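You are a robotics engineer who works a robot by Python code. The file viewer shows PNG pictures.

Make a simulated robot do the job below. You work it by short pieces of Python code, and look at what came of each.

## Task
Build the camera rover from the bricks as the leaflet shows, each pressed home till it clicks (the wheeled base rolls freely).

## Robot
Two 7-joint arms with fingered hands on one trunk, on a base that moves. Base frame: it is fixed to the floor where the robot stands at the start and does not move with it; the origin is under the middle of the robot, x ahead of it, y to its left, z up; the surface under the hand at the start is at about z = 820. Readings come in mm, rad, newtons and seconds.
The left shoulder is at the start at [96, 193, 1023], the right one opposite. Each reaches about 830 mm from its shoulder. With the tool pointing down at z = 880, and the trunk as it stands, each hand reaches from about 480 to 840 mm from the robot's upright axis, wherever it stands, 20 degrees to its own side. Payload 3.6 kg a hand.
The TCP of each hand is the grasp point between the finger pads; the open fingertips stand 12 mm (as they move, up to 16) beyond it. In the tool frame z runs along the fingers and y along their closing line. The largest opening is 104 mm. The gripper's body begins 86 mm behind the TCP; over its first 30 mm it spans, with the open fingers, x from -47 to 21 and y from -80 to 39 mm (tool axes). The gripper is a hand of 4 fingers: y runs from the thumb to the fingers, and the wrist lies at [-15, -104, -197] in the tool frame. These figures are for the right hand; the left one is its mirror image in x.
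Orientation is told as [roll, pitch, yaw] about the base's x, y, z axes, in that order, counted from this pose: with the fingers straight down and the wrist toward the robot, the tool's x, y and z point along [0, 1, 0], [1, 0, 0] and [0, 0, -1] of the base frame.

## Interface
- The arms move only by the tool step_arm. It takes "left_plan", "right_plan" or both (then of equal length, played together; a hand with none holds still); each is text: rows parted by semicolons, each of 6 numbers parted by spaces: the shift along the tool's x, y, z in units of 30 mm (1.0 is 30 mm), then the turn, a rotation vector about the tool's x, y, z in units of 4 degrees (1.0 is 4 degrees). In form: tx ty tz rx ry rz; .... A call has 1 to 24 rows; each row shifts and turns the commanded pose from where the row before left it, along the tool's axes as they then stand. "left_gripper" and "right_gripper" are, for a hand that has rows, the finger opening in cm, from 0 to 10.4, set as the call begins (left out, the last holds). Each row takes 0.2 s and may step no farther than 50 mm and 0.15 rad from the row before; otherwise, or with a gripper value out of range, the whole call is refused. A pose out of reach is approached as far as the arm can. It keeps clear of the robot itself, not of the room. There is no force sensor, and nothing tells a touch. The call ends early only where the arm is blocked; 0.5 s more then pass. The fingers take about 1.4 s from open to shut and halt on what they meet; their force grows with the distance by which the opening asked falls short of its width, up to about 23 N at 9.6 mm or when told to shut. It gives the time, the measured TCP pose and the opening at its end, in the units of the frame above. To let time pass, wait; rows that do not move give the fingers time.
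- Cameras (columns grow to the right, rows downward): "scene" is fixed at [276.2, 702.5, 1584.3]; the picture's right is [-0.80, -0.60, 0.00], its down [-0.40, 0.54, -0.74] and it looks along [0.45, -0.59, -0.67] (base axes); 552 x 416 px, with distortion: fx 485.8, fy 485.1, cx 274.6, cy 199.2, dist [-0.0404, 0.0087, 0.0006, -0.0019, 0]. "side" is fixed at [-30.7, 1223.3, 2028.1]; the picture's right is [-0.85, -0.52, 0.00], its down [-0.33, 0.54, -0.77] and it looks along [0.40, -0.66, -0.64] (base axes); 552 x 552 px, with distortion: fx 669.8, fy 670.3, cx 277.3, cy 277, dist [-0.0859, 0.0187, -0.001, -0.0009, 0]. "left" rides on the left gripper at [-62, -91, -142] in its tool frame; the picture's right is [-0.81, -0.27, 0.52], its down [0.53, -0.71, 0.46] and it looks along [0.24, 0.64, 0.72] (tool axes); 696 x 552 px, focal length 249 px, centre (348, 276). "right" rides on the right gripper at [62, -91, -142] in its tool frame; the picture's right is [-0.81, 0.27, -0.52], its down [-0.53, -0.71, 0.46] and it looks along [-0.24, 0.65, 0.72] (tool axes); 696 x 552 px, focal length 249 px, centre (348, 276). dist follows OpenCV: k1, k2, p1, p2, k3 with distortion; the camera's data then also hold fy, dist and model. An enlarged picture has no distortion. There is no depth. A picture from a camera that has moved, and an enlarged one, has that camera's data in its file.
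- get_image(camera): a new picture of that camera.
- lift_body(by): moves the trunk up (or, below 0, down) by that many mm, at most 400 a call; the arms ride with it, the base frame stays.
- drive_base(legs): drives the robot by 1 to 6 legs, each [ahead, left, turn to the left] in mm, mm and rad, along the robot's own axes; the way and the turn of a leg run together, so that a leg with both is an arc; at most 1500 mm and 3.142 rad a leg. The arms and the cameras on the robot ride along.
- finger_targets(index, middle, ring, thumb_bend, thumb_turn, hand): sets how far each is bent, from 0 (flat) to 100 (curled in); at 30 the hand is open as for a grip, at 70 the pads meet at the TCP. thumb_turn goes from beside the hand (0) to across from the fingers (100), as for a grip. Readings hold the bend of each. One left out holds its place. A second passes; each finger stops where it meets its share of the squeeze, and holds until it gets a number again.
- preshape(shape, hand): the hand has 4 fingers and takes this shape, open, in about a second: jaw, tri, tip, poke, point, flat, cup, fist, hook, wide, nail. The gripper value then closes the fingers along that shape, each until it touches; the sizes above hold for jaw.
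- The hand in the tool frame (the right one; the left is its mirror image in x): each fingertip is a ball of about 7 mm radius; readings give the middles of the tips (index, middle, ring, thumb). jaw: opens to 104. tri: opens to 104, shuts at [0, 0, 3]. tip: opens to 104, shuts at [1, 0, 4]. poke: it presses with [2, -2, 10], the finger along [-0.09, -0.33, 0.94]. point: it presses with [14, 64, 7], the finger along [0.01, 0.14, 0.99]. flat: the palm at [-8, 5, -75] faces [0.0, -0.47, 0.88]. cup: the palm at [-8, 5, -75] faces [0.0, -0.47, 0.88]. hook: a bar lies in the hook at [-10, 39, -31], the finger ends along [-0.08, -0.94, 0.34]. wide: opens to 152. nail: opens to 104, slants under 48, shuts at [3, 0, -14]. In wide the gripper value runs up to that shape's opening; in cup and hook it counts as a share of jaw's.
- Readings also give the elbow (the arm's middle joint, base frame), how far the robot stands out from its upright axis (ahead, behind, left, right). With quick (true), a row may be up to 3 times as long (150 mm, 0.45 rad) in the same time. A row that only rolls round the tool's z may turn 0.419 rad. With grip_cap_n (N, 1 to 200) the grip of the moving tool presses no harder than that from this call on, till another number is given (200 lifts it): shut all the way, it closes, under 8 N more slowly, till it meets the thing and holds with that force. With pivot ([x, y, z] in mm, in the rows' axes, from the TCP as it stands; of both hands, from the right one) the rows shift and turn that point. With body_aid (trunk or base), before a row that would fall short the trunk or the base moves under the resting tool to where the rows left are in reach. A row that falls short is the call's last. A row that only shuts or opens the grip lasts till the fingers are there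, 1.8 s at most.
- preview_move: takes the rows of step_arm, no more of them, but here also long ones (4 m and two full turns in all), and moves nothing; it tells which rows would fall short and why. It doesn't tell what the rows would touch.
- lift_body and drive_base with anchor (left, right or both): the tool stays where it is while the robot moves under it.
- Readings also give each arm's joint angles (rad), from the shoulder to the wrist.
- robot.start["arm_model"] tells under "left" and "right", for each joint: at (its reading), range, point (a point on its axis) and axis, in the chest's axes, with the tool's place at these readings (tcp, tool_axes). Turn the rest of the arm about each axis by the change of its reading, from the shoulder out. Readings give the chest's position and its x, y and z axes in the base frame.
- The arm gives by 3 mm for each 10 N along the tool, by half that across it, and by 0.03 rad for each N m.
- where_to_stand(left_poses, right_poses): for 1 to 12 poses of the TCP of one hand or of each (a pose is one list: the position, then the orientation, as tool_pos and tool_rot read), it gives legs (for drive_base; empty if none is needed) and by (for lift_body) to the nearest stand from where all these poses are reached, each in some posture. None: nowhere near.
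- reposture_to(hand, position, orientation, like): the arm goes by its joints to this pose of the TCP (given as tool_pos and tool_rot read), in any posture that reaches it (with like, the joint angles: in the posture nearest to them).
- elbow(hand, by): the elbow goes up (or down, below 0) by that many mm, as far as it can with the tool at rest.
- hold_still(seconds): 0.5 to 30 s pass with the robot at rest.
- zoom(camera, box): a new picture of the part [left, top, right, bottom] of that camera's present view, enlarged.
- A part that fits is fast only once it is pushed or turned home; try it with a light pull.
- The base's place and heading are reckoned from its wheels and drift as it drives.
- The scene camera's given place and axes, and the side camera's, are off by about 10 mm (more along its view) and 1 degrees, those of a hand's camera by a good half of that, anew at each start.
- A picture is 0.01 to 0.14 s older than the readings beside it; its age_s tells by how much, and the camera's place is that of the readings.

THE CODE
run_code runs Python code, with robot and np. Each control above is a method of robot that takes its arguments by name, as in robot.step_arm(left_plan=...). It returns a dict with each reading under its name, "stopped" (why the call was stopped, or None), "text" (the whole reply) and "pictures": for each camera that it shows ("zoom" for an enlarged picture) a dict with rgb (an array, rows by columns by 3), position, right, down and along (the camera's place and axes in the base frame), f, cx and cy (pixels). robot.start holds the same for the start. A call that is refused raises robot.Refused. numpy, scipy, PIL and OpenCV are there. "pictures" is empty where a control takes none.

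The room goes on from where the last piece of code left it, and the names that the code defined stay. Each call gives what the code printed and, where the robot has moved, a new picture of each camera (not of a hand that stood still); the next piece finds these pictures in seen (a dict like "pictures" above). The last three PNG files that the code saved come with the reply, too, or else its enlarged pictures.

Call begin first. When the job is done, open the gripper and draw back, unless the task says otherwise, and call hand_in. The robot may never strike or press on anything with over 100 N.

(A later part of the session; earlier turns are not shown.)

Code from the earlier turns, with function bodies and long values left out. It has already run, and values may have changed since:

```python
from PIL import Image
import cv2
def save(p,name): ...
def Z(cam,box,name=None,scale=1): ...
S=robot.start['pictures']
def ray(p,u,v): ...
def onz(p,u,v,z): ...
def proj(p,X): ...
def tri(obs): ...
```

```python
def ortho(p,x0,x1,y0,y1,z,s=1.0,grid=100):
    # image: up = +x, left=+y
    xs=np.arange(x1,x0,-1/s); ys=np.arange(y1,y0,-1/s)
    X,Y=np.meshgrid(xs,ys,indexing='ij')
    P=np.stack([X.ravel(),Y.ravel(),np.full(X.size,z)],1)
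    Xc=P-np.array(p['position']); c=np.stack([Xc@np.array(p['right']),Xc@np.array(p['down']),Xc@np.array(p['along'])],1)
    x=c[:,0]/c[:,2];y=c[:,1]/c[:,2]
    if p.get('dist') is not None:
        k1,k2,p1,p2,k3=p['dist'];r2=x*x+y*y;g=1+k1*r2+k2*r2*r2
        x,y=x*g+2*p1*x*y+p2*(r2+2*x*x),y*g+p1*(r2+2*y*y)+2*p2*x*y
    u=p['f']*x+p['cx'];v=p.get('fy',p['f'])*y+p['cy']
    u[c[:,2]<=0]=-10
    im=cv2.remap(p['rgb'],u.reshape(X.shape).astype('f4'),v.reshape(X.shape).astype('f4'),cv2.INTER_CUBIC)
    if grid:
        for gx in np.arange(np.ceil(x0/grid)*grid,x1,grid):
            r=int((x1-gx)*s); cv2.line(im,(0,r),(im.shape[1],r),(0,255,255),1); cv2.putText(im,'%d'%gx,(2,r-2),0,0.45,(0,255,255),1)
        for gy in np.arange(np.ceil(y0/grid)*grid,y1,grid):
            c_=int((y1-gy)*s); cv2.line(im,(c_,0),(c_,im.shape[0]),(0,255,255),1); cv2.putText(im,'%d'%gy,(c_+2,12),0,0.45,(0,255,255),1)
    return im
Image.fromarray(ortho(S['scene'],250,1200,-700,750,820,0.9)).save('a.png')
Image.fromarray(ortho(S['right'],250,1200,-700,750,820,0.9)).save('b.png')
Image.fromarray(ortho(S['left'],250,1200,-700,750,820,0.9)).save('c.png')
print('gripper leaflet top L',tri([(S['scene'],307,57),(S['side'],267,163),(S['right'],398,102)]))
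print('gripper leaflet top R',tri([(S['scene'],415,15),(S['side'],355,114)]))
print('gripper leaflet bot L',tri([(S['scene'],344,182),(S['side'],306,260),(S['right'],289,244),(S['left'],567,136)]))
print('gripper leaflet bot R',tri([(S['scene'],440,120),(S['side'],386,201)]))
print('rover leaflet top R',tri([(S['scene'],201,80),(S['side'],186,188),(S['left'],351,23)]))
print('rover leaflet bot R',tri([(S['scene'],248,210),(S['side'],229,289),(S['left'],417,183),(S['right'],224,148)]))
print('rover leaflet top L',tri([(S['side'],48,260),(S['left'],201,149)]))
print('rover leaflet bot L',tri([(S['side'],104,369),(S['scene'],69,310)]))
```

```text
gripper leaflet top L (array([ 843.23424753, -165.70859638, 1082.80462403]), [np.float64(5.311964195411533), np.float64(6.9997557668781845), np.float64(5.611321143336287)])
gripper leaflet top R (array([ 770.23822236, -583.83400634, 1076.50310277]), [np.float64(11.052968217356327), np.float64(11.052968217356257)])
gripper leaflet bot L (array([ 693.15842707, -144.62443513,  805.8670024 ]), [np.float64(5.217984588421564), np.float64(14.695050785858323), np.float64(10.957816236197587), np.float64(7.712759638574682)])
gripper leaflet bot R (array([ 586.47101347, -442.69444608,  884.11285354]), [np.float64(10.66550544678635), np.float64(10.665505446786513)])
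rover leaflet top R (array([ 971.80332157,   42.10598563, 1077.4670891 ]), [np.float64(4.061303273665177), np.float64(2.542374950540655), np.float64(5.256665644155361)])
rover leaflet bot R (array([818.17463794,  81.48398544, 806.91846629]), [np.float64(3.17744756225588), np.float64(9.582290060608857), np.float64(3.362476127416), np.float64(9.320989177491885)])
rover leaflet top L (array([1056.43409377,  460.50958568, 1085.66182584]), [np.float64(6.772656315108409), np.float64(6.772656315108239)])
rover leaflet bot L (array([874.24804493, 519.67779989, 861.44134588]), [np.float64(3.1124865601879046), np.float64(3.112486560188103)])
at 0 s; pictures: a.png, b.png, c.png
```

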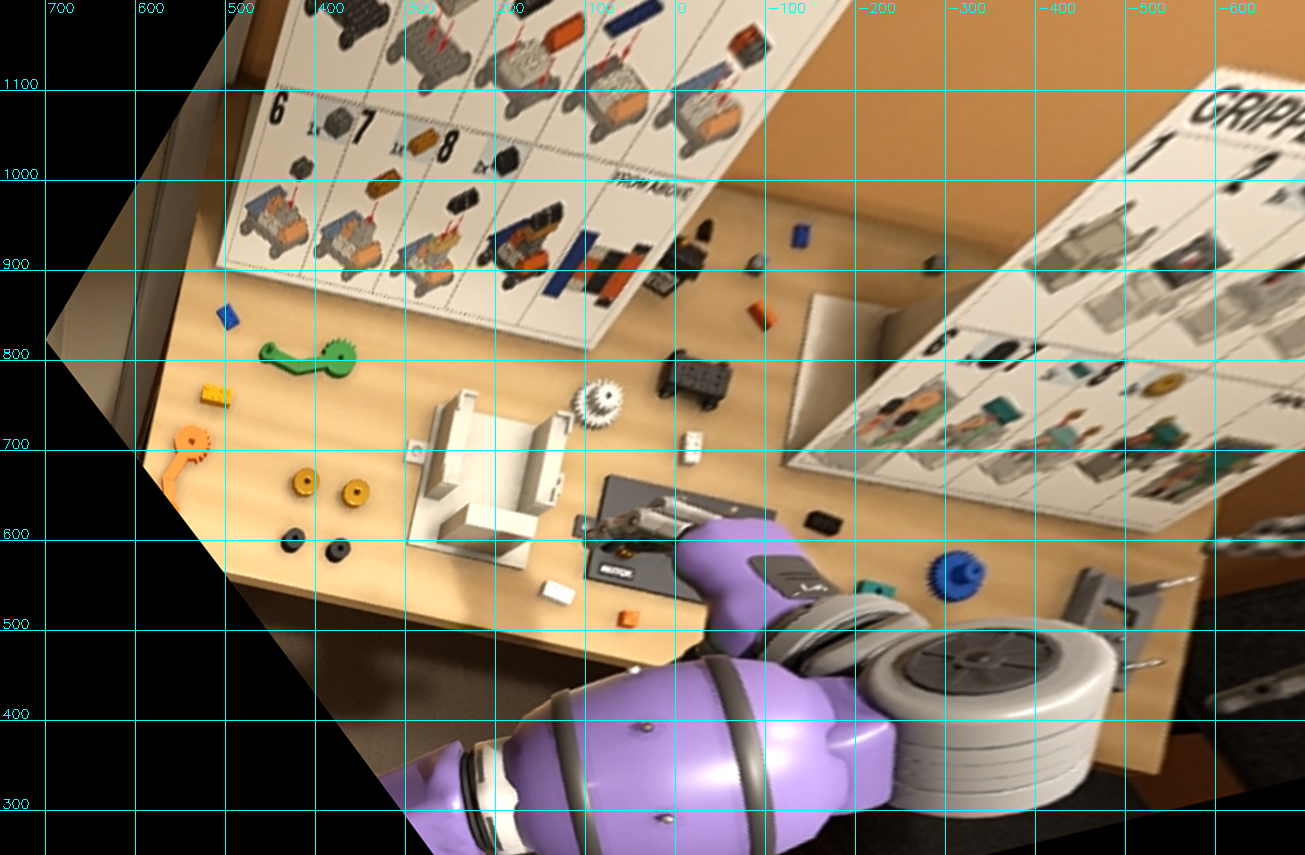

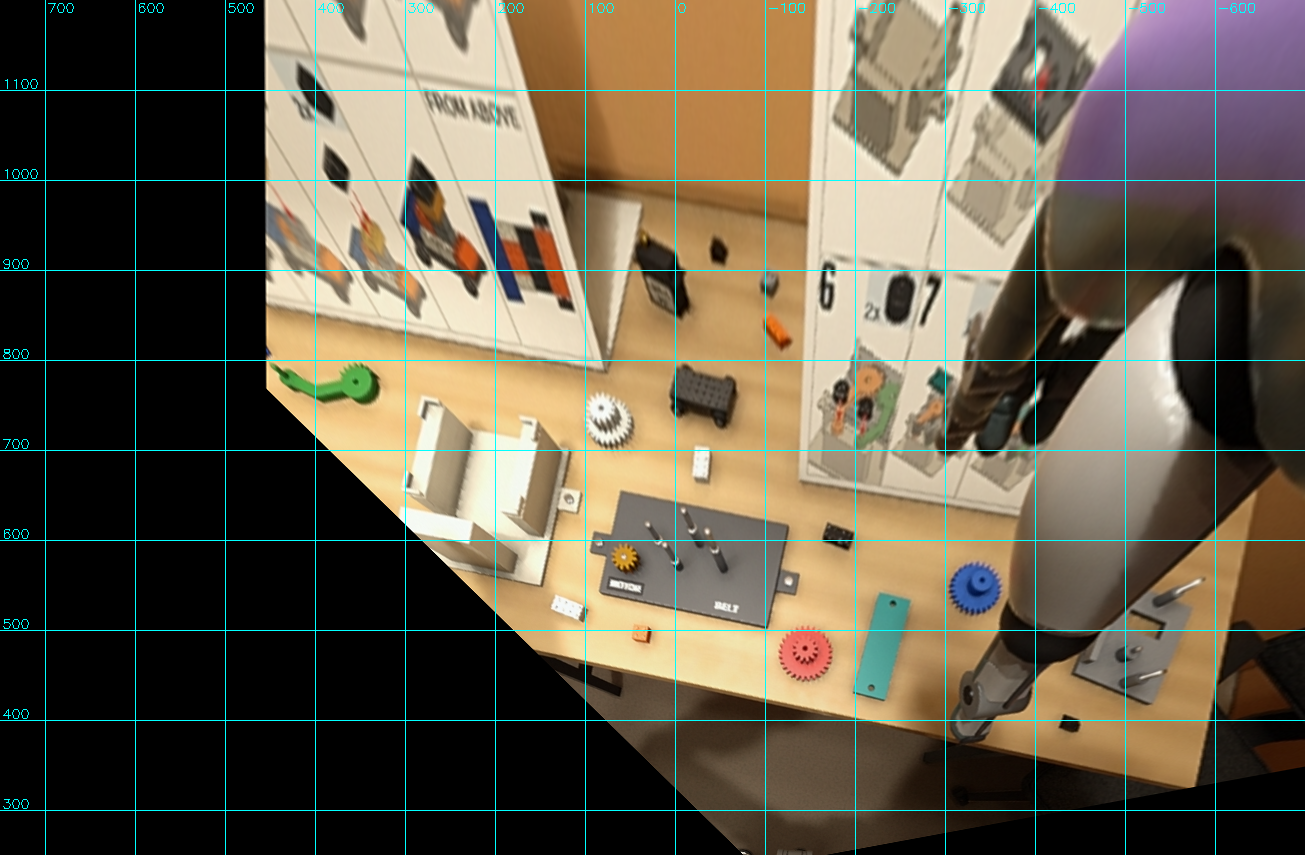

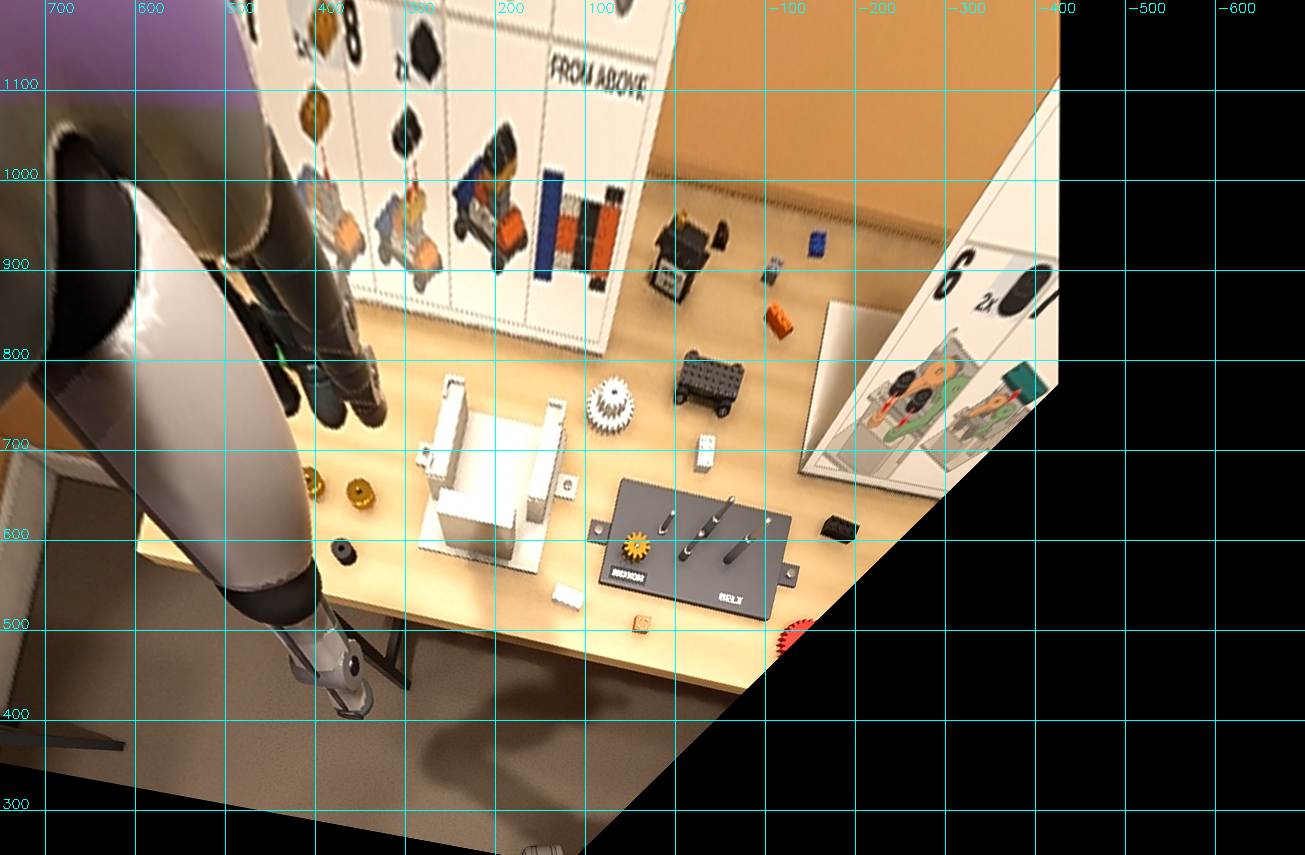

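```python
import time
from scipy.spatial.transform import Rotation as Rot
R0=np.array([[0,1,0],[1,0,0],[0,0,-1.]]).T
def rpy2R(r): return Rot.from_euler('xyz',r).as_matrix()@R0
def R2rpy(R): return Rot.from_matrix(R@R0.T).as_euler('xyz')
def Rd(roll=0,pitch=0,yaw=0): return rpy2R(np.radians([roll,pitch,yaw]))
ST={'r':robot.start}
def upd(r):
    if 'left_tool_pos' in r: ST['r']=r
    if r.get('stopped'): print('STOPPED:',r['stopped'])
    return r
def pose(h):
    r=ST['r']; return np.array(r[h+'_tool_pos'],float),rpy2R(r[h+'_tool_rot'])
def show(h=None):
    r=ST['r']
    for k in ([h] if h else ['left','right']):
        print(k,np.round(r[k+'_tool_pos'],1),np.degrees(r[k+'_tool_rot']).round(2),'open',r[k+'_opening'],r[k+'_shape'],'q',np.round(r[k+'_joint angles'],2),'elb',np.round(r[k+'_elbow']))
r=upd(robot.preshape(shape='tip',hand='right')); print(r['text'])
r=upd(robot.step_arm(right_plan='0 0 0 0 0 0',right_gripper=3.2)); print(r['text'])
print({k:v for k,v in r.items() if k not in('text','pictures')})
print(r['pictures'].keys())
```

```text
time_s: 0.9
left_tool_pos: [433.1, 244.8, 1062.0]
left_tool_rot: [-0.002, 0.0, 0.0]
left_opening: 103.3
left_shape: jaw
left_bend: [30.0, 30.0, 30.0, 30.0, 97.0]
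left_fingertips: [[-6.1, 57.9, 3.2], [10.8, 59.1, 3.5], [28.1, 59.6, -0.4], [-0.7, -58.9, 1.6]]
left_joint angles: [2.286, 1.061, -0.705, 2.143, 1.527, -2.011, 0.955]
left_elbow: [261.3, 455.2, 1057.9]
right_tool_pos: [430.5, -214.1, 1063.3]
right_tool_rot: [0.0, 0.0, -0.001]
right_opening: 103.3
right_shape: tip
right_bend: [31.0, 90.0, 92.0, 30.0, 97.0]
right_fingertips: [[-0.5, 57.7, 2.6], [-8.1, -2.3, -43.2], [-24.6, -7.4, -49.6], [-0.1, -58.9, 1.8]]
right_joint angles: [2.368, 0.993, -0.792, 2.169, -1.595, 2.011, -2.073]
right_elbow: [278.5, -443.9, 1073.5]
trunk travel left (down, up): [-250.0, 286.0]
robot x, y, heading: [1.9, 0.1, 0.004]
stands out: [510.0, 292.0, 533.0, 518.0]
chest position: [80.3, -0.0, 1033.6]
chest axes: [[0.8012, 0.0, -0.5984], [0.0, 1.0, 0.0], [0.5984, 0.0, 0.8012]]
time_s: 2.8
left_tool_pos: [433.1, 244.8, 1062.0]
left_tool_rot: [-0.002, 0.0, 0.0]
left_opening: 103.3
left_shape: jaw
left_bend: [30.0, 30.0, 30.0, 30.0, 97.0]
left_fingertips: [[-6.1, 57.9, 3.2], [10.8, 59.1, 3.5], [28.1, 59.6, -0.4], [-0.7, -58.9, 1.6]]
left_joint angles: [2.286, 1.061, -0.705, 2.143, 1.527, -2.011, 0.955]
left_elbow: [261.3, 455.2, 1057.9]
right_tool_pos: [430.5, -214.1, 1063.3]
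right_tool_rot: [0.0, 0.0, -0.001]
right_opening: 28.7
right_shape: tip
right_bend: [63.0, 94.0, 96.0, 59.0, 100.0]
right_fingertips: [[1.4, 16.9, 3.3], [-8.0, -3.9, -48.9], [-25.6, -6.7, -56.0], [0.0, -19.5, 2.9]]
right_joint angles: [2.368, 0.993, -0.792, 2.169, -1.595, 2.011, -2.073]
right_elbow: [278.5, -443.9, 1073.5]
right joints allow a turn about the tool's z of: [0.524, -0.873]
trunk travel left (down, up): [-250.0, 286.0]
robot x, y, heading: [1.9, 0.1, 0.004]
stands out: [510.0, 292.0, 533.0, 518.0]
chest position: [80.3, -0.0, 1033.6]
chest axes: [[0.8012, 0.0, -0.5984], [0.0, 1.0, 0.0], [0.5984, 0.0, 0.8012]]
{'stopped': None, 'time_s': 2.8, 'left_tool_pos': [433.1, 244.8, 1062.0], 'left_tool_rot': [-0.002, 0.0, 0.0], 'left_opening': 103.3, 'left_shape': 'jaw', 'left_bend': [30.0, 30.0, 30.0, 30.0, 97.0], 'left_fingertips': [[-6.1, 57.9, 3.2], [10.8, 59.1, 3.5], [28.1, 59.6, -0.4], [-0.7, -58.9, 1.6]], 'left_joint angles': [2.286, 1.061, -0.705, 2.143, 1.527, -2.011, 0.955], 'left_elbow': [261.3, 455.2, 1057.9], 'right_tool_pos': [430.5, -214.1, 1063.3], 'right_tool_rot': [0.0, 0.0, -0.001], 'right_opening': 28.7, 'right_shape': 'tip', 'right_bend': [63.0, 94.0, 96.0, 59.0, 100.0], 'right_fingertips': [[1.4, 16.9, 3.3], [-8.0, -3.9, -48.9], [-25.6, -6.7, -56.0], [0.0, -19.5, 2.9]], 'right_joint angles': [2.368, 0.993, -0.792, 2.169, -1.595, 2.011, -2.073], 'right_elbow': [278.5, -443.9, 1073.5], "right joints allow a turn about the tool's z of": [0.524, -0.873], 'trunk travel left (down, up)': [-250.0, 286.0], 'robot x, y, heading': [1.9, 0.1, 0.004], 'stands out': [510.0, 292.0, 533.0, 518.0], 'chest position': [80.3, -0.0, 1033.6], 'chest axes': [[0.8012, 0.0, -0.5984], [0.0, 1.0, 0.0], [0.5984, 0.0, 0.8012]]}
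dict_keys([])
at 3 s; pictures: scene, right, side
```

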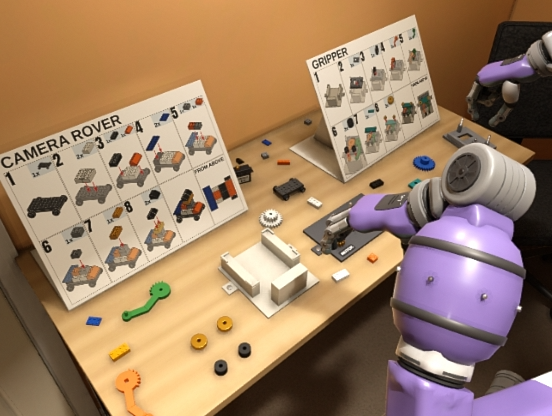

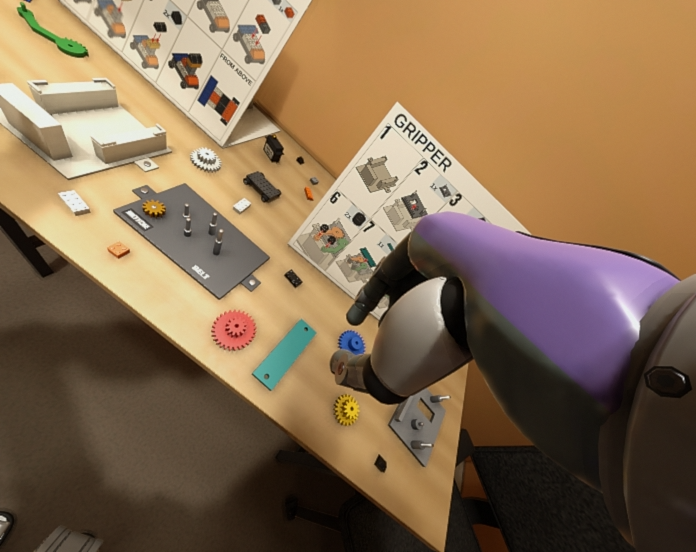

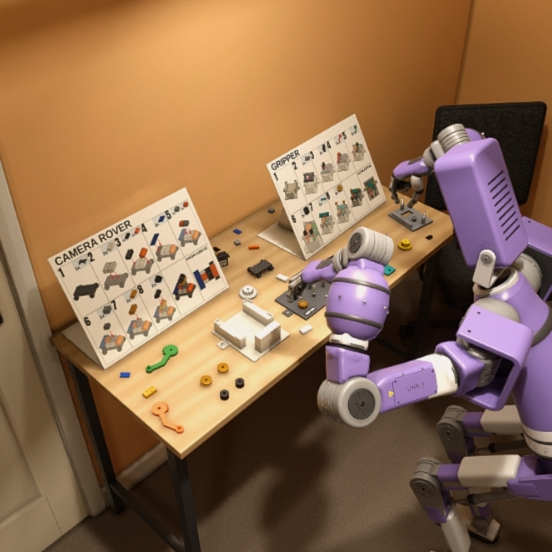

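```python
CMD={h:pose(h) for h in('left','right')}
def rows_for(p0,Ra,p1,Rb,step=25,astep=0.1,n=None):
    p1=np.array(p1,float)
    rv=Rot.from_matrix(Ra.T@Rb).as_rotvec()
    if n is None: n=max(1,int(np.ceil(max(np.linalg.norm(p1-p0)/step,np.linalg.norm(rv)/astep)-1e-9)))
    rows=[];R=Ra
    dR=Rot.from_rotvec(rv/n).as_matrix()
    for i in range(n):
        t=R.T@((p1-p0)/n)
        rows.append(list(t/30)+list(np.degrees(rv/n)/4)); R=R@dR
    return rows
def txt(rows): return '; '.join(' '.join('%.5f'%x for x in r) for r in rows)
def move(h,p=None,R=None,step=25,astep=0.1,grip=None,quiet=False,**kw):
    p0,Ra=CMD[h]
    p=p0 if p is None else np.array(p,float); R=Ra if R is None else R
    rows=rows_for(p0,Ra,p,R,step,astep)
    for i in range(0,len(rows),24):
        a={h+'_plan':txt(rows[i:i+24])}
        if grip is not None: a[h+'_gripper']=grip
        r=upd(robot.step_arm(**a,**kw))
        if r['stopped']: break
    pm,Rm=pose(h)
    e=pm-p; ea=np.degrees(Rot.from_matrix(Rm@R.T).as_rotvec())
    if r['stopped']: CMD[h]=(pm,Rm); print(r['text'][:400])
    else: CMD[h]=(p,R)
    if not quiet: print(h,'at',pm.round(1),'err',e.round(2),ea.round(2),'open',r[h+'_opening'])
    return r
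def rel(h,d,**kw): return move(h,CMD[h][0]+np.array(d,float),**kw)
def prev(h,*PR):
    p0,Ra=CMD[h];rows=[]
    for p,R in PR:
        rows+=rows_for(p0,Ra,p,R,n=max(1,20//len(PR))); p0,Ra=np.array(p,float),R
    r=robot.preview_move(**{h+'_plan':txt(rows)}); print(r['text']); return r
def sync():
    for h in('left','right'): CMD[h]=pose(h)
prev('right',([700,-40,980],Rd(yaw=-12)),([770,-30,850],Rd(yaw=-12)))
prev('left',([650,100,980],Rd(yaw=-40)),([700,30,850],Rd(yaw=-60)))
print(robot.where_to_stand(right_poses=[[770,-30,830,0,0,-0.25],[930,-130,825,0,0,0]])['text'])
```

```text
every row is in reach
right fingertips at the last pose, as now bent (base frame): [[786.0, -31.0, 847.0], [764.0, -37.0, 899.0], [757.0, -52.0, 906.0], [751.0, -25.0, 848.0]]
every row is in reach
left fingertips at the last pose, as now bent (base frame): [[724.0, -23.0, 847.0], [740.0, -16.0, 846.0], [755.0, -8.0, 850.0], [671.0, 81.0, 848.0]]
legs: [[300.0, 0.0, 0.0]]
by: 0.0
at 3 s; pictures: scene, side
```

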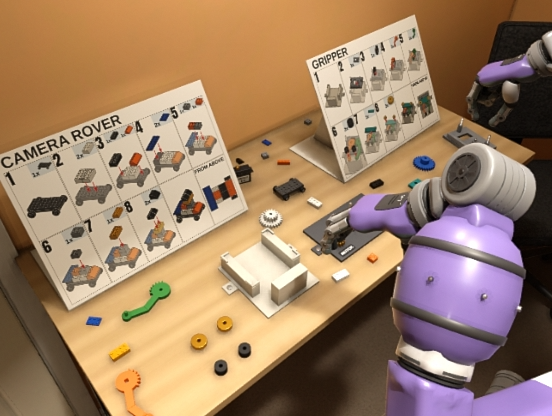

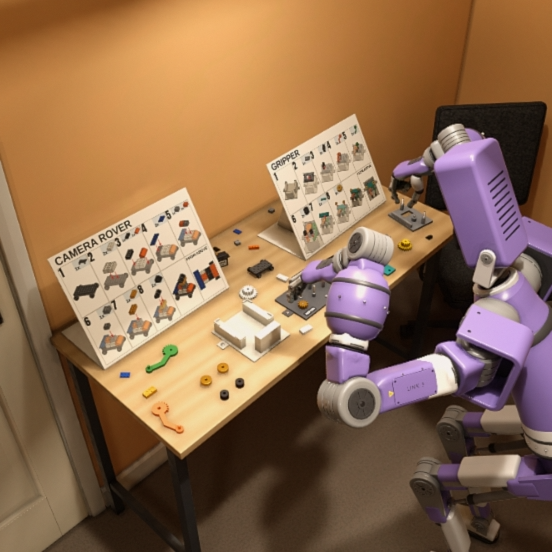

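```python
move('right',[600,-60,1010],Rd(yaw=-5))
r=move('right',[740,-40,920],Rd(yaw=-12)); print(r['text'])
def zat(cam,X,w=None,name=None,scale=1,mag=6):
    p=robot.get_image(camera=cam)['pictures'][cam]
    H,W=p['rgb'].shape[:2]
    u,v=proj(p,X)[0]; w=W/mag; h=H/mag
    l=min(max(u-w/2,0),W-w); t=min(max(v-h/2,0),H-h)
    return Z(cam,[l,t,l+w,t+h],name,scale)
p=zat('right',[765,-30,830],name='a.png',mag=5,scale=1.5)
print({a:b for a,b in p.items() if a!='rgb'})
```

```text
right at [ 600.   -57.8 1010.1] err [0.  2.2 0.1] [ 0.1  -0.12  0.02] open 31.6
right at [740.  -38.2 919.3] err [ 0.   1.8 -0.7] [ 0.11 -0.02  0.2 ] open 31.6
time_s: 7.2
left_tool_pos: [433.1, 244.7, 1062.1]
left_tool_rot: [-0.002, 0.0, 0.0]
left_opening: 103.3
left_shape: jaw
left_bend: [30.0, 30.0, 30.0, 30.0, 97.0]
left_fingertips: [[-6.1, 57.9, 3.2], [10.8, 59.1, 3.5], [28.1, 59.6, -0.4], [-0.7, -58.9, 1.6]]
left_joint angles: [2.272, 1.068, -0.707, 2.152, 1.522, -1.998, 0.955]
left_elbow: [258.2, 456.7, 1060.2]
right_tool_pos: [740.0, -38.2, 919.3]
right_tool_rot: [0.002, 0.0, -0.206]
right_opening: 31.6
right_shape: tip
right_bend: [57.0, 93.0, 95.0, 57.0, 100.0]
right_fingertips: [[0.2, 23.0, 3.3], [-9.3, -3.2, -46.5], [-24.3, -7.5, -54.7], [0.4, -23.6, 2.6]]
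right_joint angles: [2.323, 0.119, -1.447, 0.85, -2.094, 1.363, -2.189]
right_elbow: [404.2, -204.3, 1067.2]
right joints allow a turn about the tool's z of: [0.349, -0.524]
trunk travel left (down, up): [-254.0, 282.0]
robot x, y, heading: [1.9, 0.1, 0.004]
stands out: [789.0, 291.0, 534.0, 271.0]
chest position: [78.9, -0.6, 1038.1]
chest axes: [[0.8035, 0.0, -0.5953], [0.0, 1.0, 0.0], [0.5953, 0.0, 0.8035]]
{'position': array([ 666.1,   42.4, 1061. ]), 'right': array([ 0.105 , -0.8502,  0.516 ]), 'down': array([-0.8081, -0.3753, -0.454 ]), 'along': array([ 0.5797, -0.3693, -0.7264]), 'f': 1242.8, 'cx': 581.0, 'cy': 19.0, 'age_s': 0.128}
at 7 s; pictures: scene, right, side, a.png
```

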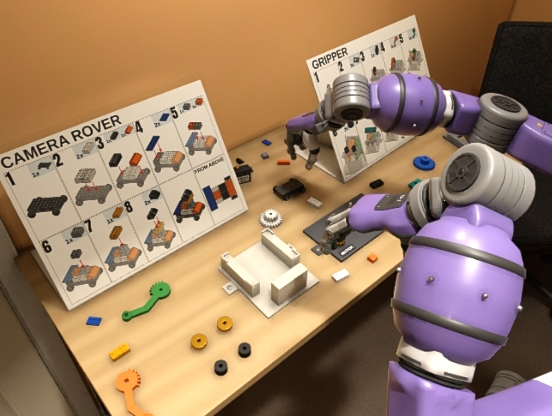

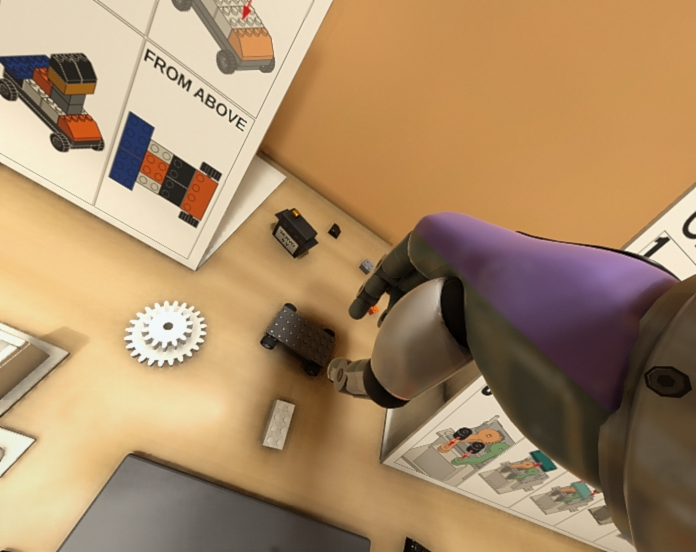

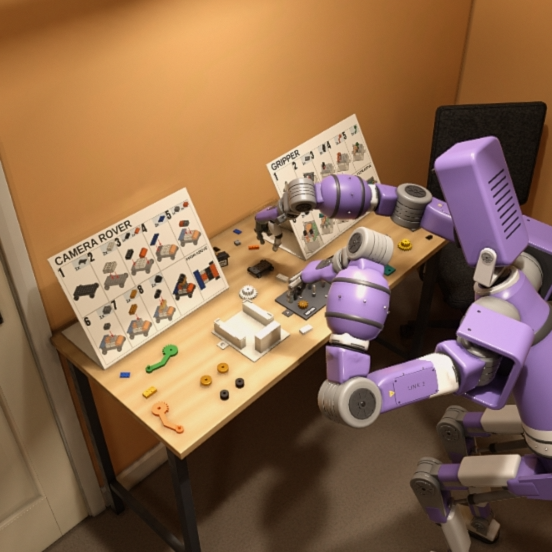

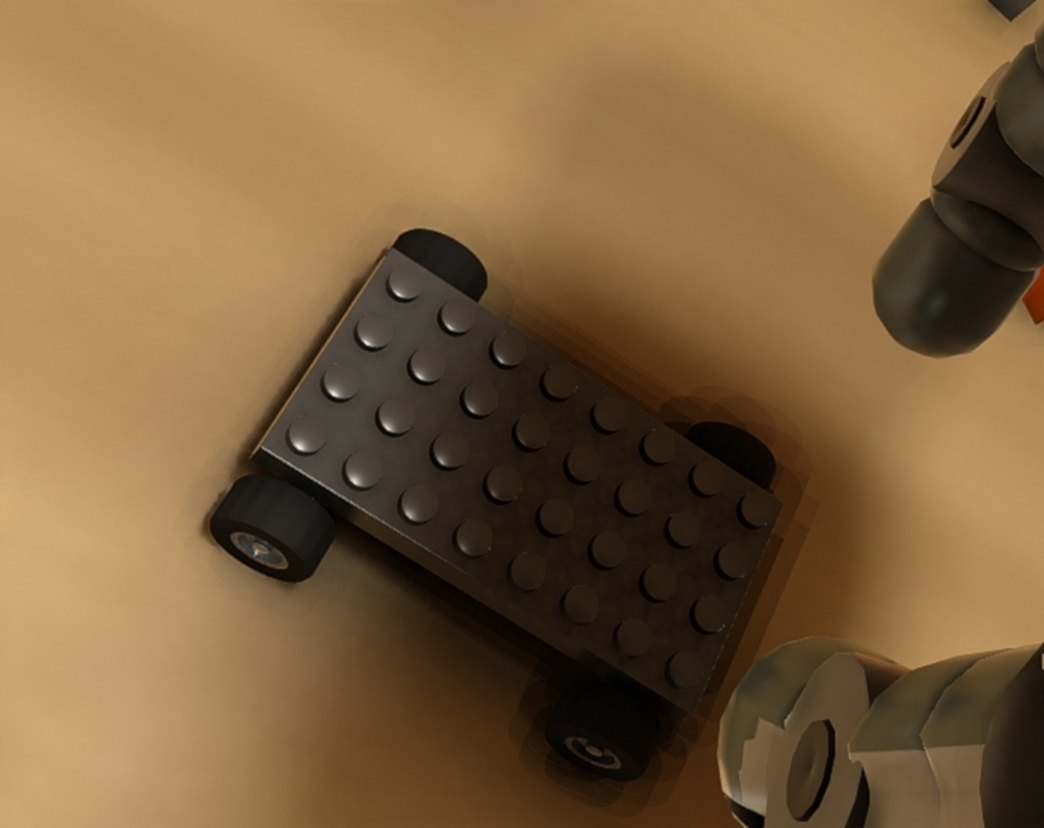

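```python
def view(p,name,scale=1.5,gamma=1.0,crop=None,im=None):
    a=p['rgb'] if im is None else im
    if gamma!=1: a=(255*(a/255.)**gamma).astype('u1')
    if crop is not None: a=a[crop[1]:crop[3],crop[0]:crop[2]]
    a=cv2.resize(a,None,fx=scale,fy=scale,interpolation=cv2.INTER_CUBIC)
    Image.fromarray(a).save(name)
pb=zat('right',[762,-27,830]); view(pb,'a.png',2.2,0.5,(100,100,600,520))
pw=zat('right',[690,-28,825]); view(pw,'b.png',3,1.0,(200,120,500,430))
```

```text
at 7 s; pictures: a.png, b.png
```

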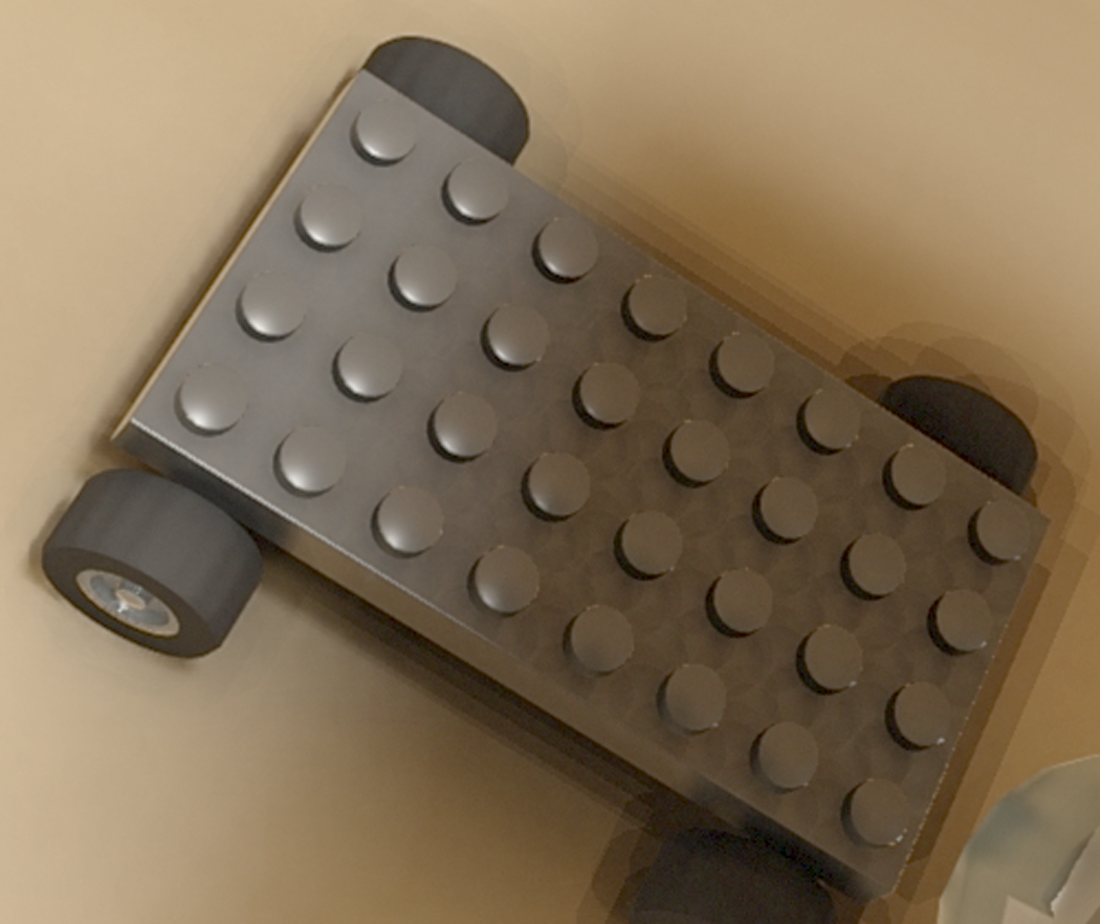

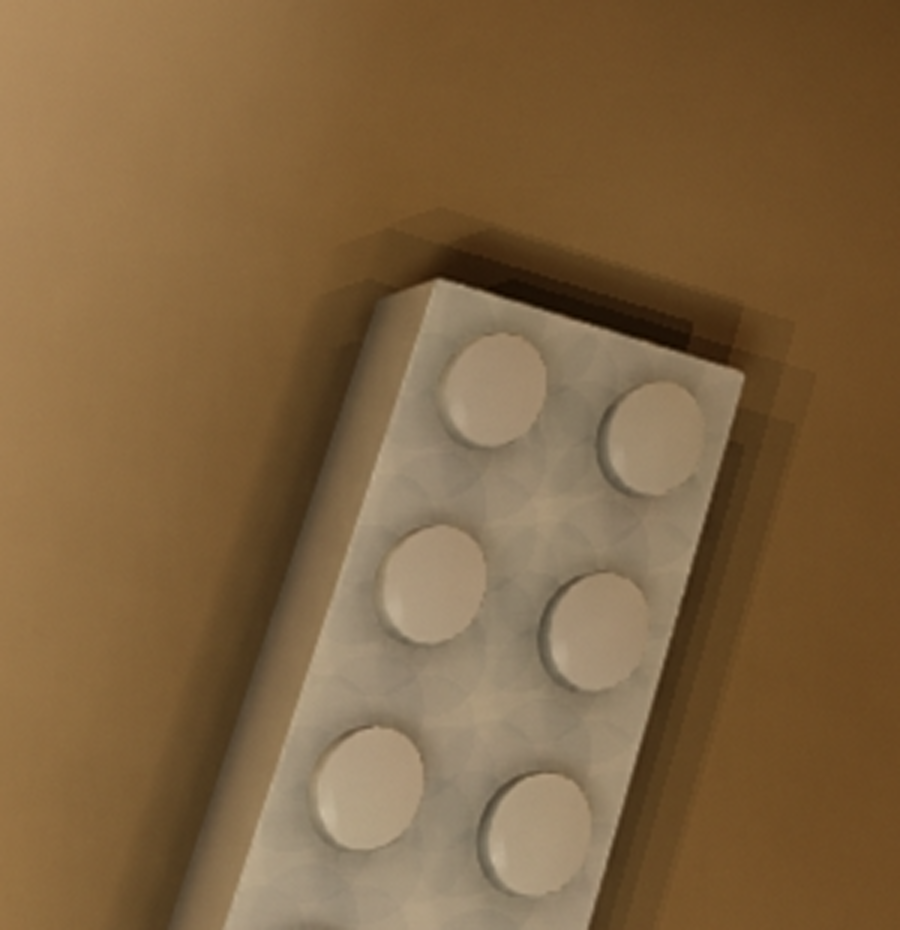

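```python
lib=r'''
from scipy.spatial import ConvexHull
from scipy.optimize import least_squares
from scipy.ndimage import map_coordinates, gaussian_filter
DIM=dict(r=2.4,h=1.7,gap=0.1)
CAL={}
def T_(p=(0,0,0),R=None):
    T=np.eye(4);T[:3,3]=p
    if R is not None:T[:3,:3]=R
    return T
def Tz(x,y,z,yaw=0): return T_((x,y,z),Rot.from_euler('z',yaw,degrees=True).as_matrix())
def Tv(v): return T_(v[:3],Rot.from_rotvec(v[3:6]).as_matrix())
def ap(T,X): return np.asarray(X)@T[:3,:3].T+T[:3,3]
inv=np.linalg.inv
def fmt(T):
    e=Rot.from_matrix(T[:3,:3]).as_euler('xyz',degrees=True)
    return 'xyz %.2f %.2f %.2f rpy %.2f %.2f %.2f'%(*T[:3,3],*e)
def yawof(T): return np.degrees(np.arctan2(T[1,0],T[0,0]))
def rawT(p):
    R=np.stack([p['right'],p['down'],p['along']],1); U,_,V=np.linalg.svd(R)
    return T_(p['position'],U@V)
def camT(p):
    T=rawT(p)
    if p.get('cam') in CAL: T=T@Tv(CAL[p['cam']])
    if 'fix' in p: T=p['fix']@T
    return T
def cor(p):
    T=camT(p);q=dict(p);q.update(position=T[:3,3],right=T[:3,0],down=T[:3,1],along=T[:3,2]);q['cam']=None;q.pop('fix',None);return q
def prj(p,Xc): return np.stack([p['f']*Xc[:,0]/Xc[:,2]+p['cx'],p.get('fy',p['f'])*Xc[:,1]/Xc[:,2]+p['cy']],1)
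class Poly:
    def __init__(s,V,edges=True):
        s.V=np.array(V,float);H=ConvexHull(s.V);eq=[]
        for e in H.equations:
            if not any(np.allclose(e,q,atol=1e-6) for q in eq): eq.append(e)
        s.eq=np.array(eq);s.E=[]
        if edges:
            on=np.abs(s.V@s.eq[:,:3].T+s.eq[:,3])<1e-6
            for i in range(len(s.V)):
                for j in range(i):
                    f=np.where(on[i]&on[j])[0]
                    if len(f)==2:s.E.append((i,j,f))
    def hit(s,X,C):
        D=C-X;D/=np.linalg.norm(D,axis=1)[:,None]
        a=D@s.eq[:,:3].T;b=-(X@s.eq[:,:3].T+s.eq[:,3])-0.03
        with np.errstate(divide='ignore',invalid='ignore'): t=b/a
        hi=np.where(a>0,t,np.inf).min(1);lo=np.where(a<0,t,-np.inf).max(1)
        return (hi>np.maximum(lo,0.0))
def box(x0,x1,y0,y1,z0,z1): return [[x,y,z] for x in(x0,x1) for y in(y0,y1) for z in(z0,z1)]
class Model:
    def __init__(s,polys=(),studs=()): s.polys=list(polys);s.studs=np.array(studs,float).reshape(-1,3)
    def moved(s,T): return Model([Poly(ap(T,p.V),len(p.E)>0) for p in s.polys],ap(T,s.studs))
    def __add__(s,o):
        m=Model(s.polys+o.polys,np.vstack([s.studs,o.studs]))
        keep=np.ones(len(m.studs),bool)
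        for p in m.polys: keep&=~(((m.studs+[0,0,0.8])@p.eq[:,:3].T+p.eq[:,3]).max(1)<0)
        m.studs=m.studs[keep];return m
    def hit(s,X,C):
        h=np.zeros(len(X),bool)
        for p in s.polys:h|=p.hit(X,C)
        if len(s.studs):
            D=C-X
            for zf in (0.1,0.55,0.99):
                t=(s.studs[None,:,2]+DIM['h']*zf-X[:,None,2])/D[:,None,2]
                Q=X[:,None,:2]+t[:,:,None]*D[:,None,:2]
                h|=((t>0)&(np.linalg.norm(Q-s.studs[None,:,:2],axis=2)<DIM['r']-0.03)).any(1)
        return h
    def samples(s,C,ds=0.6):
        X=[];D=[];K=[]
        for p in s.polys:
            fr=p.eq[:,:3]@C+p.eq[:,3]>0
            for i,j,f in p.E:
                if fr[f].any():
                    a,b=p.V[i],p.V[j];L=np.linalg.norm(b-a);n=max(1,int(L/ds))
                    t=(np.arange(n)+.5)/n;X.append(a+t[:,None]*(b-a));D.append(np.tile((b-a)/L,(n,1)));K.append(np.zeros(n))
        th=np.arange(20)*2*np.pi/20;U=np.stack([np.cos(th),np.sin(th),0*th],1);Tn=np.stack([-np.sin(th),np.cos(th),0*th],1)
        for c in s.studs:
            if C[2]>c[2]:
                X.append(c+U*DIM['r']+[0,0,DIM['h']]);D.append(Tn);K.append(np.ones(20))
            d=C-c;d=d/np.linalg.norm(d);m=U@d>0.15
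            X.append(c+U[m]*DIM['r']);D.append(Tn[m]);K.append(np.full(m.sum(),2))
        X=np.vstack(X);D=np.vstack(D);K=np.concatenate(K);v=~s.hit(X,C)
        return X[v],D[v],K[v]
def brick(nx,ny,h=9.6):
    g=DIM['gap']
    return Model([Poly(box(-4*nx+g,4*nx-g,-4*ny+g,4*ny-g,0,h))],[[8*i-4*(nx-1),8*j-4*(ny-1),h] for i in range(nx) for j in range(ny)])
def slope(ny,lip=1.7,xs=0):
    g=DIM['gap'];w=4*ny-g
    V=[[x,y,z] for y in(-w,w) for x,z in((-8+g,0),(8-g,0),(8-g,lip),(xs,9.6),(-8+g,9.6))]
    return Model([Poly(V)],[[-4,8*j-4*(ny-1),9.6] for j in range(ny)])
def prep(p):
    if '_g' not in p:
        a=np.sqrt(p['rgb'].astype('f4')+2)*16
        p['_g']=[gaussian_filter(a[...,c],0.7) for c in range(3)]
    return p['_g']
def visible(p,M,T,occ=(),ds=0.6):
    Tc=camT(p);C=Tc[:3,3]
    X,D,K=M.samples(ap(inv(T),C),ds)
    v=np.ones(len(X),bool);W=ap(T,X)
    for M2,T2 in occ:
        Ti=inv(T2);v&=~M2.hit(ap(Ti,W),ap(Ti,C))
    A=inv(Tc)@T;uv=prj(p,ap(A,X));t=prj(p,ap(A,X+0.05*D))-uv;L=np.linalg.norm(t,axis=1)
    n=np.stack([-t[:,1],t[:,0]],1)/(L[:,None]+1e-9)
    H,Wd=p['rgb'].shape[:2]
    v&=(uv[:,0]>4)&(uv[:,0]<Wd-5)&(uv[:,1]>4)&(uv[:,1]<H-5)&(L>0.25*np.median(L))
    if 'mask' in p:
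        ii=np.clip(uv.round().astype(int),0,[Wd-1,H-1]);v&=p['mask'][ii[:,1],ii[:,0]]==0
    return X[v],uv[v],n[v],K[v]
def profile(p,uv,n,k):
    s=np.arange(-k-0.5,k+0.51,0.5);P=uv[:,None,:]+s[None,:,None]*n[:,None,:];t=np.stack([n[:,1],-n[:,0]],1)[:,None,:]
    G=0
    for g in prep(p):
        I=sum(map_coordinates(g,[(P+o*t)[...,1],(P+o*t)[...,0]],order=1,mode='nearest') for o in(-1,0,1))/3
        G=G+(I[:,2:]-I[:,:-2])**2
    return s[1:-1],np.sqrt(G/3)
def match(p,M,T,k,occ=(),thr=1.5):
    X,uv,n,K=visible(p,M,T,occ)
    if len(X)==0: return X,uv,n,np.zeros(0),K
    s,G=profile(p,uv,n,k+1)
    pk=(G[:,1:-1]>=G[:,2:])&(G[:,1:-1]>G[:,:-2])
    sc=np.where(pk,np.minimum(G[:,1:-1],12)*np.exp(-0.5*(s[1:-1]/(0.7*k))**2),0)
    i=sc.argmax(1)+1;r=np.arange(len(X));a,b,c=G[r,i-1],G[r,i],G[r,i+1]
    d=s[i]+0.25*(a-c)/(a-2*b+c-1e-9)
    ok=(sc.max(1)>0)&(b>thr)
    return X[ok],(uv+d[:,None]*n)[ok],n[ok],np.minimum(b[ok]/8,1)**0.7,K[ok]
def fit(pics,M,T,dof='xyzabc',ks=(8,5,3,2,2),occ=(),prior=None,verbose=True):
    idx=['xyzabc'.index(c) for c in dof];T0=T.copy()
    for k in ks:
        ms=[(p,inv(camT(p)))+match(p,M,T,k,occ) for p in pics]
        def mk(x):
            v=np.zeros(6);v[idx]=x;return T_(T[:3,3]+v[:3],Rot.from_rotvec(v[3:]*0.05).as_matrix()@T[:3,:3])
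        def res(x):
            Tn=mk(x);r=[w*((prj(p,ap(Ci@Tn,X))-q)*n).sum(1) for p,Ci,X,q,n,w,K in ms]
            return np.concatenate(r)
        o=least_squares(res,np.zeros(len(idx)),loss='cauchy',f_scale=max(0.4,k/5));T=mk(o.x)
    if verbose:
        s=[]
        for p,Ci,X,q,n,w,K in ms:
            e=((prj(p,ap(Ci@T,X))-q)*n).sum(1);s.append('%d/%d med %.2f'%((abs(e)<1).sum(),len(visible(p,M,T,occ)[0]),np.median(abs(e)) if len(e) else -1))
        print(fmt(T),s)
    return T
def coarse(p,M,T,rad=12,yaws=(0,),occ=(),blur=1.5):
    # search shift in the picture (about rad mm), and yaw; keeps z
    g=prep(p);gx=[gaussian_filter(a,blur,order=(0,1)) for a in g];gy=[gaussian_filter(a,blur,order=(1,0)) for a in g]
    nb=8;mg=[]
    for b in range(nb):
        t=np.pi*b/nb;m=np.sqrt(sum((a*np.cos(t)+c*np.sin(t))**2 for a,c in zip(gx,gy))/3);m2=np.sqrt(sum((-a*np.sin(t)+c*np.cos(t))**2 for a,c in zip(gx,gy))/3)
        mg.append(((m-m2)/(np.hypot(m,m2)+1.5)).astype('f4'))
    Tc=camT(p);z=ap(inv(Tc),T[:3,3])[2];R=int(rad*p['f']/z);best=(-1,)
    mg=[np.pad(m,R) for m in mg]
    for y in yaws:
        Ty=T_(T[:3,3],Rot.from_euler('z',y,degrees=True).as_matrix()@T[:3,:3])
        X,uv,n,K=visible(p,M,Ty,occ,0.8);b=np.round(np.arctan2(n[:,1],n[:,0])/np.pi*nb).astype(int)%nb
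        Sx=np.zeros((2*R+1,2*R+1),'f4')
        for (u,v),bb in zip(uv.round().astype(int),b): Sx+=mg[bb][v:v+2*R+1,u:u+2*R+1]
        Sx/=max(len(X),1);j=np.unravel_index(Sx.argmax(),Sx.shape)
        if Sx[j]>best[0]:best=(Sx[j],Ty,j[1]-R,j[0]-R)
    s,Ty,du,dv=best;q=cor(p);uv=proj(q,Ty[:3,3])[0];Ty=Ty.copy();Ty[:3,3]=onz(q,uv[0]+du,uv[1]+dv,Ty[2,3])
    return Ty,s
def find(p,M,T,rad=12,yaws=(0,),occ=(),dof='xyc',verbose=True):
    T,s=coarse(p,M,T,rad,yaws,occ,2.0);T,s=coarse(p,M,T,1.5,np.arange(-3,3.1,1),occ,1.2)
    if verbose:print('score %.2f'%s,end=' ')
    return fit([p],M,T,dof,(4,3,2,2),occ,verbose=verbose)
COLS=[(0,255,0),(255,0,255),(0,255,255),(255,255,0)]
def overlay(p,objs,name=None,scale=1.5,gamma=0.7,crop=None):
    a=(255*(p['rgb']/255.)**gamma).astype('u1');a=cv2.resize(a,None,fx=scale,fy=scale,interpolation=cv2.INTER_CUBIC)
    al=[]
    for i,(M,T) in enumerate(objs):
        X,uv,n,K=visible({k:v for k,v in p.items() if k!='mask'},M,T,[o for j,o in enumerate(objs) if j!=i],0.8);al.append(uv)
        for u,v in (uv+.5)*scale-.5: cv2.circle(a,(int(round(u*8)),int(round(v*8))),6,COLS[i%4],-1,cv2.LINE_AA,3)
    if crop is not None:
        uv=np.vstack(al if crop<0 else al[:1])*scale;c=abs(crop);lo=np.maximum(uv.min(0)-c,0).astype(int);hi=(uv.max(0)+c).astype(int);a=a[lo[1]:hi[1],lo[0]:hi[0]]
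    if name:Image.fromarray(a).save(name)
    return a
def side_by_side(ims,name):
    H=max(a.shape[0] for a in ims);Image.fromarray(np.hstack([np.pad(a,((0,H-a.shape[0]),(0,4),(0,0))) for a in ims])).save(name)
def hT(h):
    p,R=pose(h);return T_(p,R)
def snap(cam,X,mag=6):
    p=robot.get_image(camera=cam)['pictures'][cam];p['cam']=cam
    H,W=p['rgb'].shape[:2];u,v=proj(cor(p),X)[0];w=W/mag;h=H/mag
    l=min(max(u-w/2,0),W-w);t=min(max(v-h/2,0),H-h)
    q=robot.zoom(camera=cam,box=[l,t,l+w,t+h])['pictures']['zoom'];q['cam']=cam
    if cam in('left','right'): q['hand']=hT(cam)
    return q
'''
open('lib.py','w').write(lib); exec(lib)
pb['cam']=pw['cam']='right'
BASE=Model([Poly(box(-31.9,31.9,-15.9,15.9,-3.2,0))],[[8*i-28,8*j-12,0] for i in range(8) for j in range(4)])
t=time.time()
Tb=find(pb,BASE,Tz(762,-30,832,75),15,np.arange(-10,11,2.5),dof='xyzabc')
print(time.time()-t)
overlay(pb,[(BASE,Tb)],'a.png',2,0.5,30)
```

```text
score 0.19 xyz 761.90 -33.78 838.41 rpy 0.05 1.07 74.16 ['681/1388 med 0.44']
1.7271497249603271
at 7 s; pictures: a.png
```

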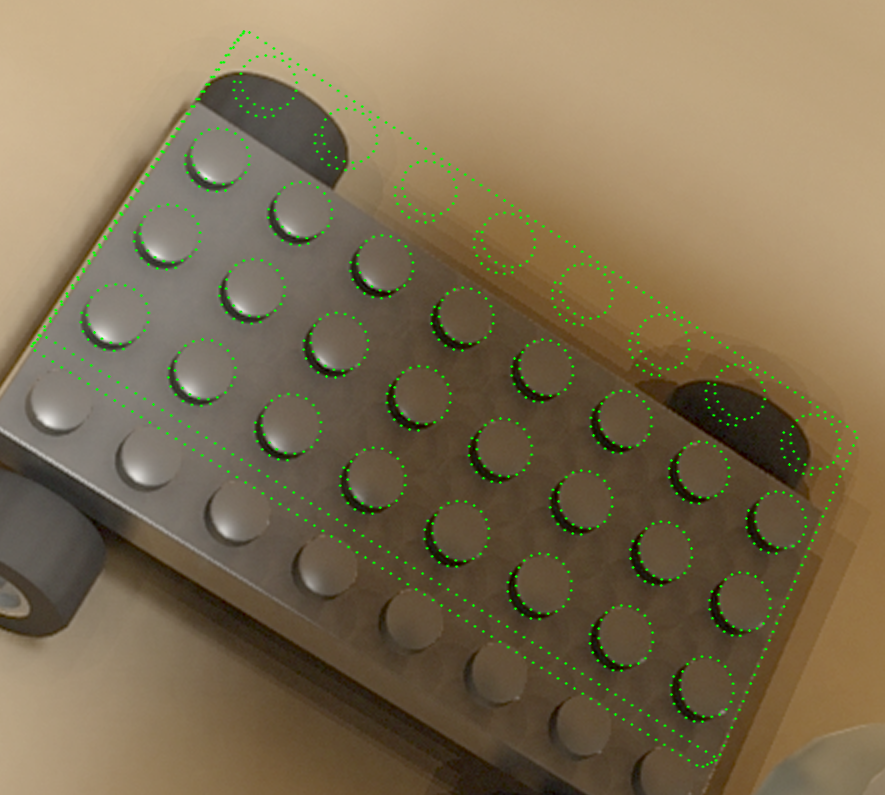

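```python
Tb=fit([pb],BASE,Tb@T_((0,8,0)))
calR=[pb]
ims=[]
for P,ang in [([745,-45,900],(0,0,10)),([735,-30,900],(0,0,-35)),([735,-55,890],(15,0,-10)),([730,-50,885],(0,-22,-10)),([740,-50,895],(-18,-10,-10)),([700,-40,960],(0,-10,0)),([755,-50,875],(0,0,-15))]:
    r=move('right',P,Rd(*ang))
    if r['stopped']: break
    p=snap('right',Tb[:3,3],5.5); calR.append(p)
    T=find(p,BASE,Tb,3.5,(-1.5,0,1.5),dof='xyzabc')
    p['T']=T
    ims.append(overlay(p,[(BASE,T)],None,0.55,0.5))
side_by_side(ims[:4],'a.png');side_by_side(ims[4:],'b.png')
```

```text
xyz 753.88 -31.36 839.15 rpy 0.19 0.53 74.39 ['1087/1384 med 0.39']
right at [744.1 -44.4 901.1] err [-0.9  0.6  1.1] [-0.15 -0.14 -0.2 ] open 31.6
score 0.47 xyz 754.96 -36.26 838.06 rpy -0.42 0.73 74.42 ['1023/1330 med 0.39']
right at [734.3 -29.  900.1] err [-0.7  1.   0.1] [0.   0.21 0.05] open 31.6
score 0.37 xyz 752.06 -35.10 838.83 rpy 0.43 0.97 74.05 ['855/1391 med 0.38']
right at [735.6 -53.3 891.5] err [0.6 1.7 1.5] [-0.22 -0.31  0.09] open 31.6
score 0.47 xyz 752.16 -32.01 837.94 rpy 0.12 1.12 74.11 ['917/1326 med 0.43']
right at [729.5 -48.4 885. ] err [-0.5  1.6  0. ] [-0.07 -0.11  0.35] open 31.6
score 0.21 xyz 759.80 -33.10 833.71 rpy -0.21 1.07 73.93 ['707/1314 med 0.52']
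right at [739.4 -48.6 895.2] err [-0.6  1.4  0.2] [-0.06  0.27  0.07] open 31.6
score 0.47 xyz 754.07 -29.75 837.55 rpy 0.08 0.51 73.94 ['1096/1402 med 0.42']
right at [697.7 -38.2 960.2] err [-2.3  1.8  0.2] [-0.06 -0.37  0.22] open 31.6
score 0.43 xyz 753.07 -33.84 835.34 rpy -0.34 0.85 74.23 ['972/1340 med 0.48']
right at [754.4 -47.1 873.3] err [-0.6  2.9 -1.7] [0.15 0.14 0.33] open 31.6
score 0.48 xyz 753.12 -30.22 839.73 rpy -0.09 0.68 74.32 ['986/1388 med 0.40']
at 17 s; pictures: scene, right, side, a.png, b.png
```

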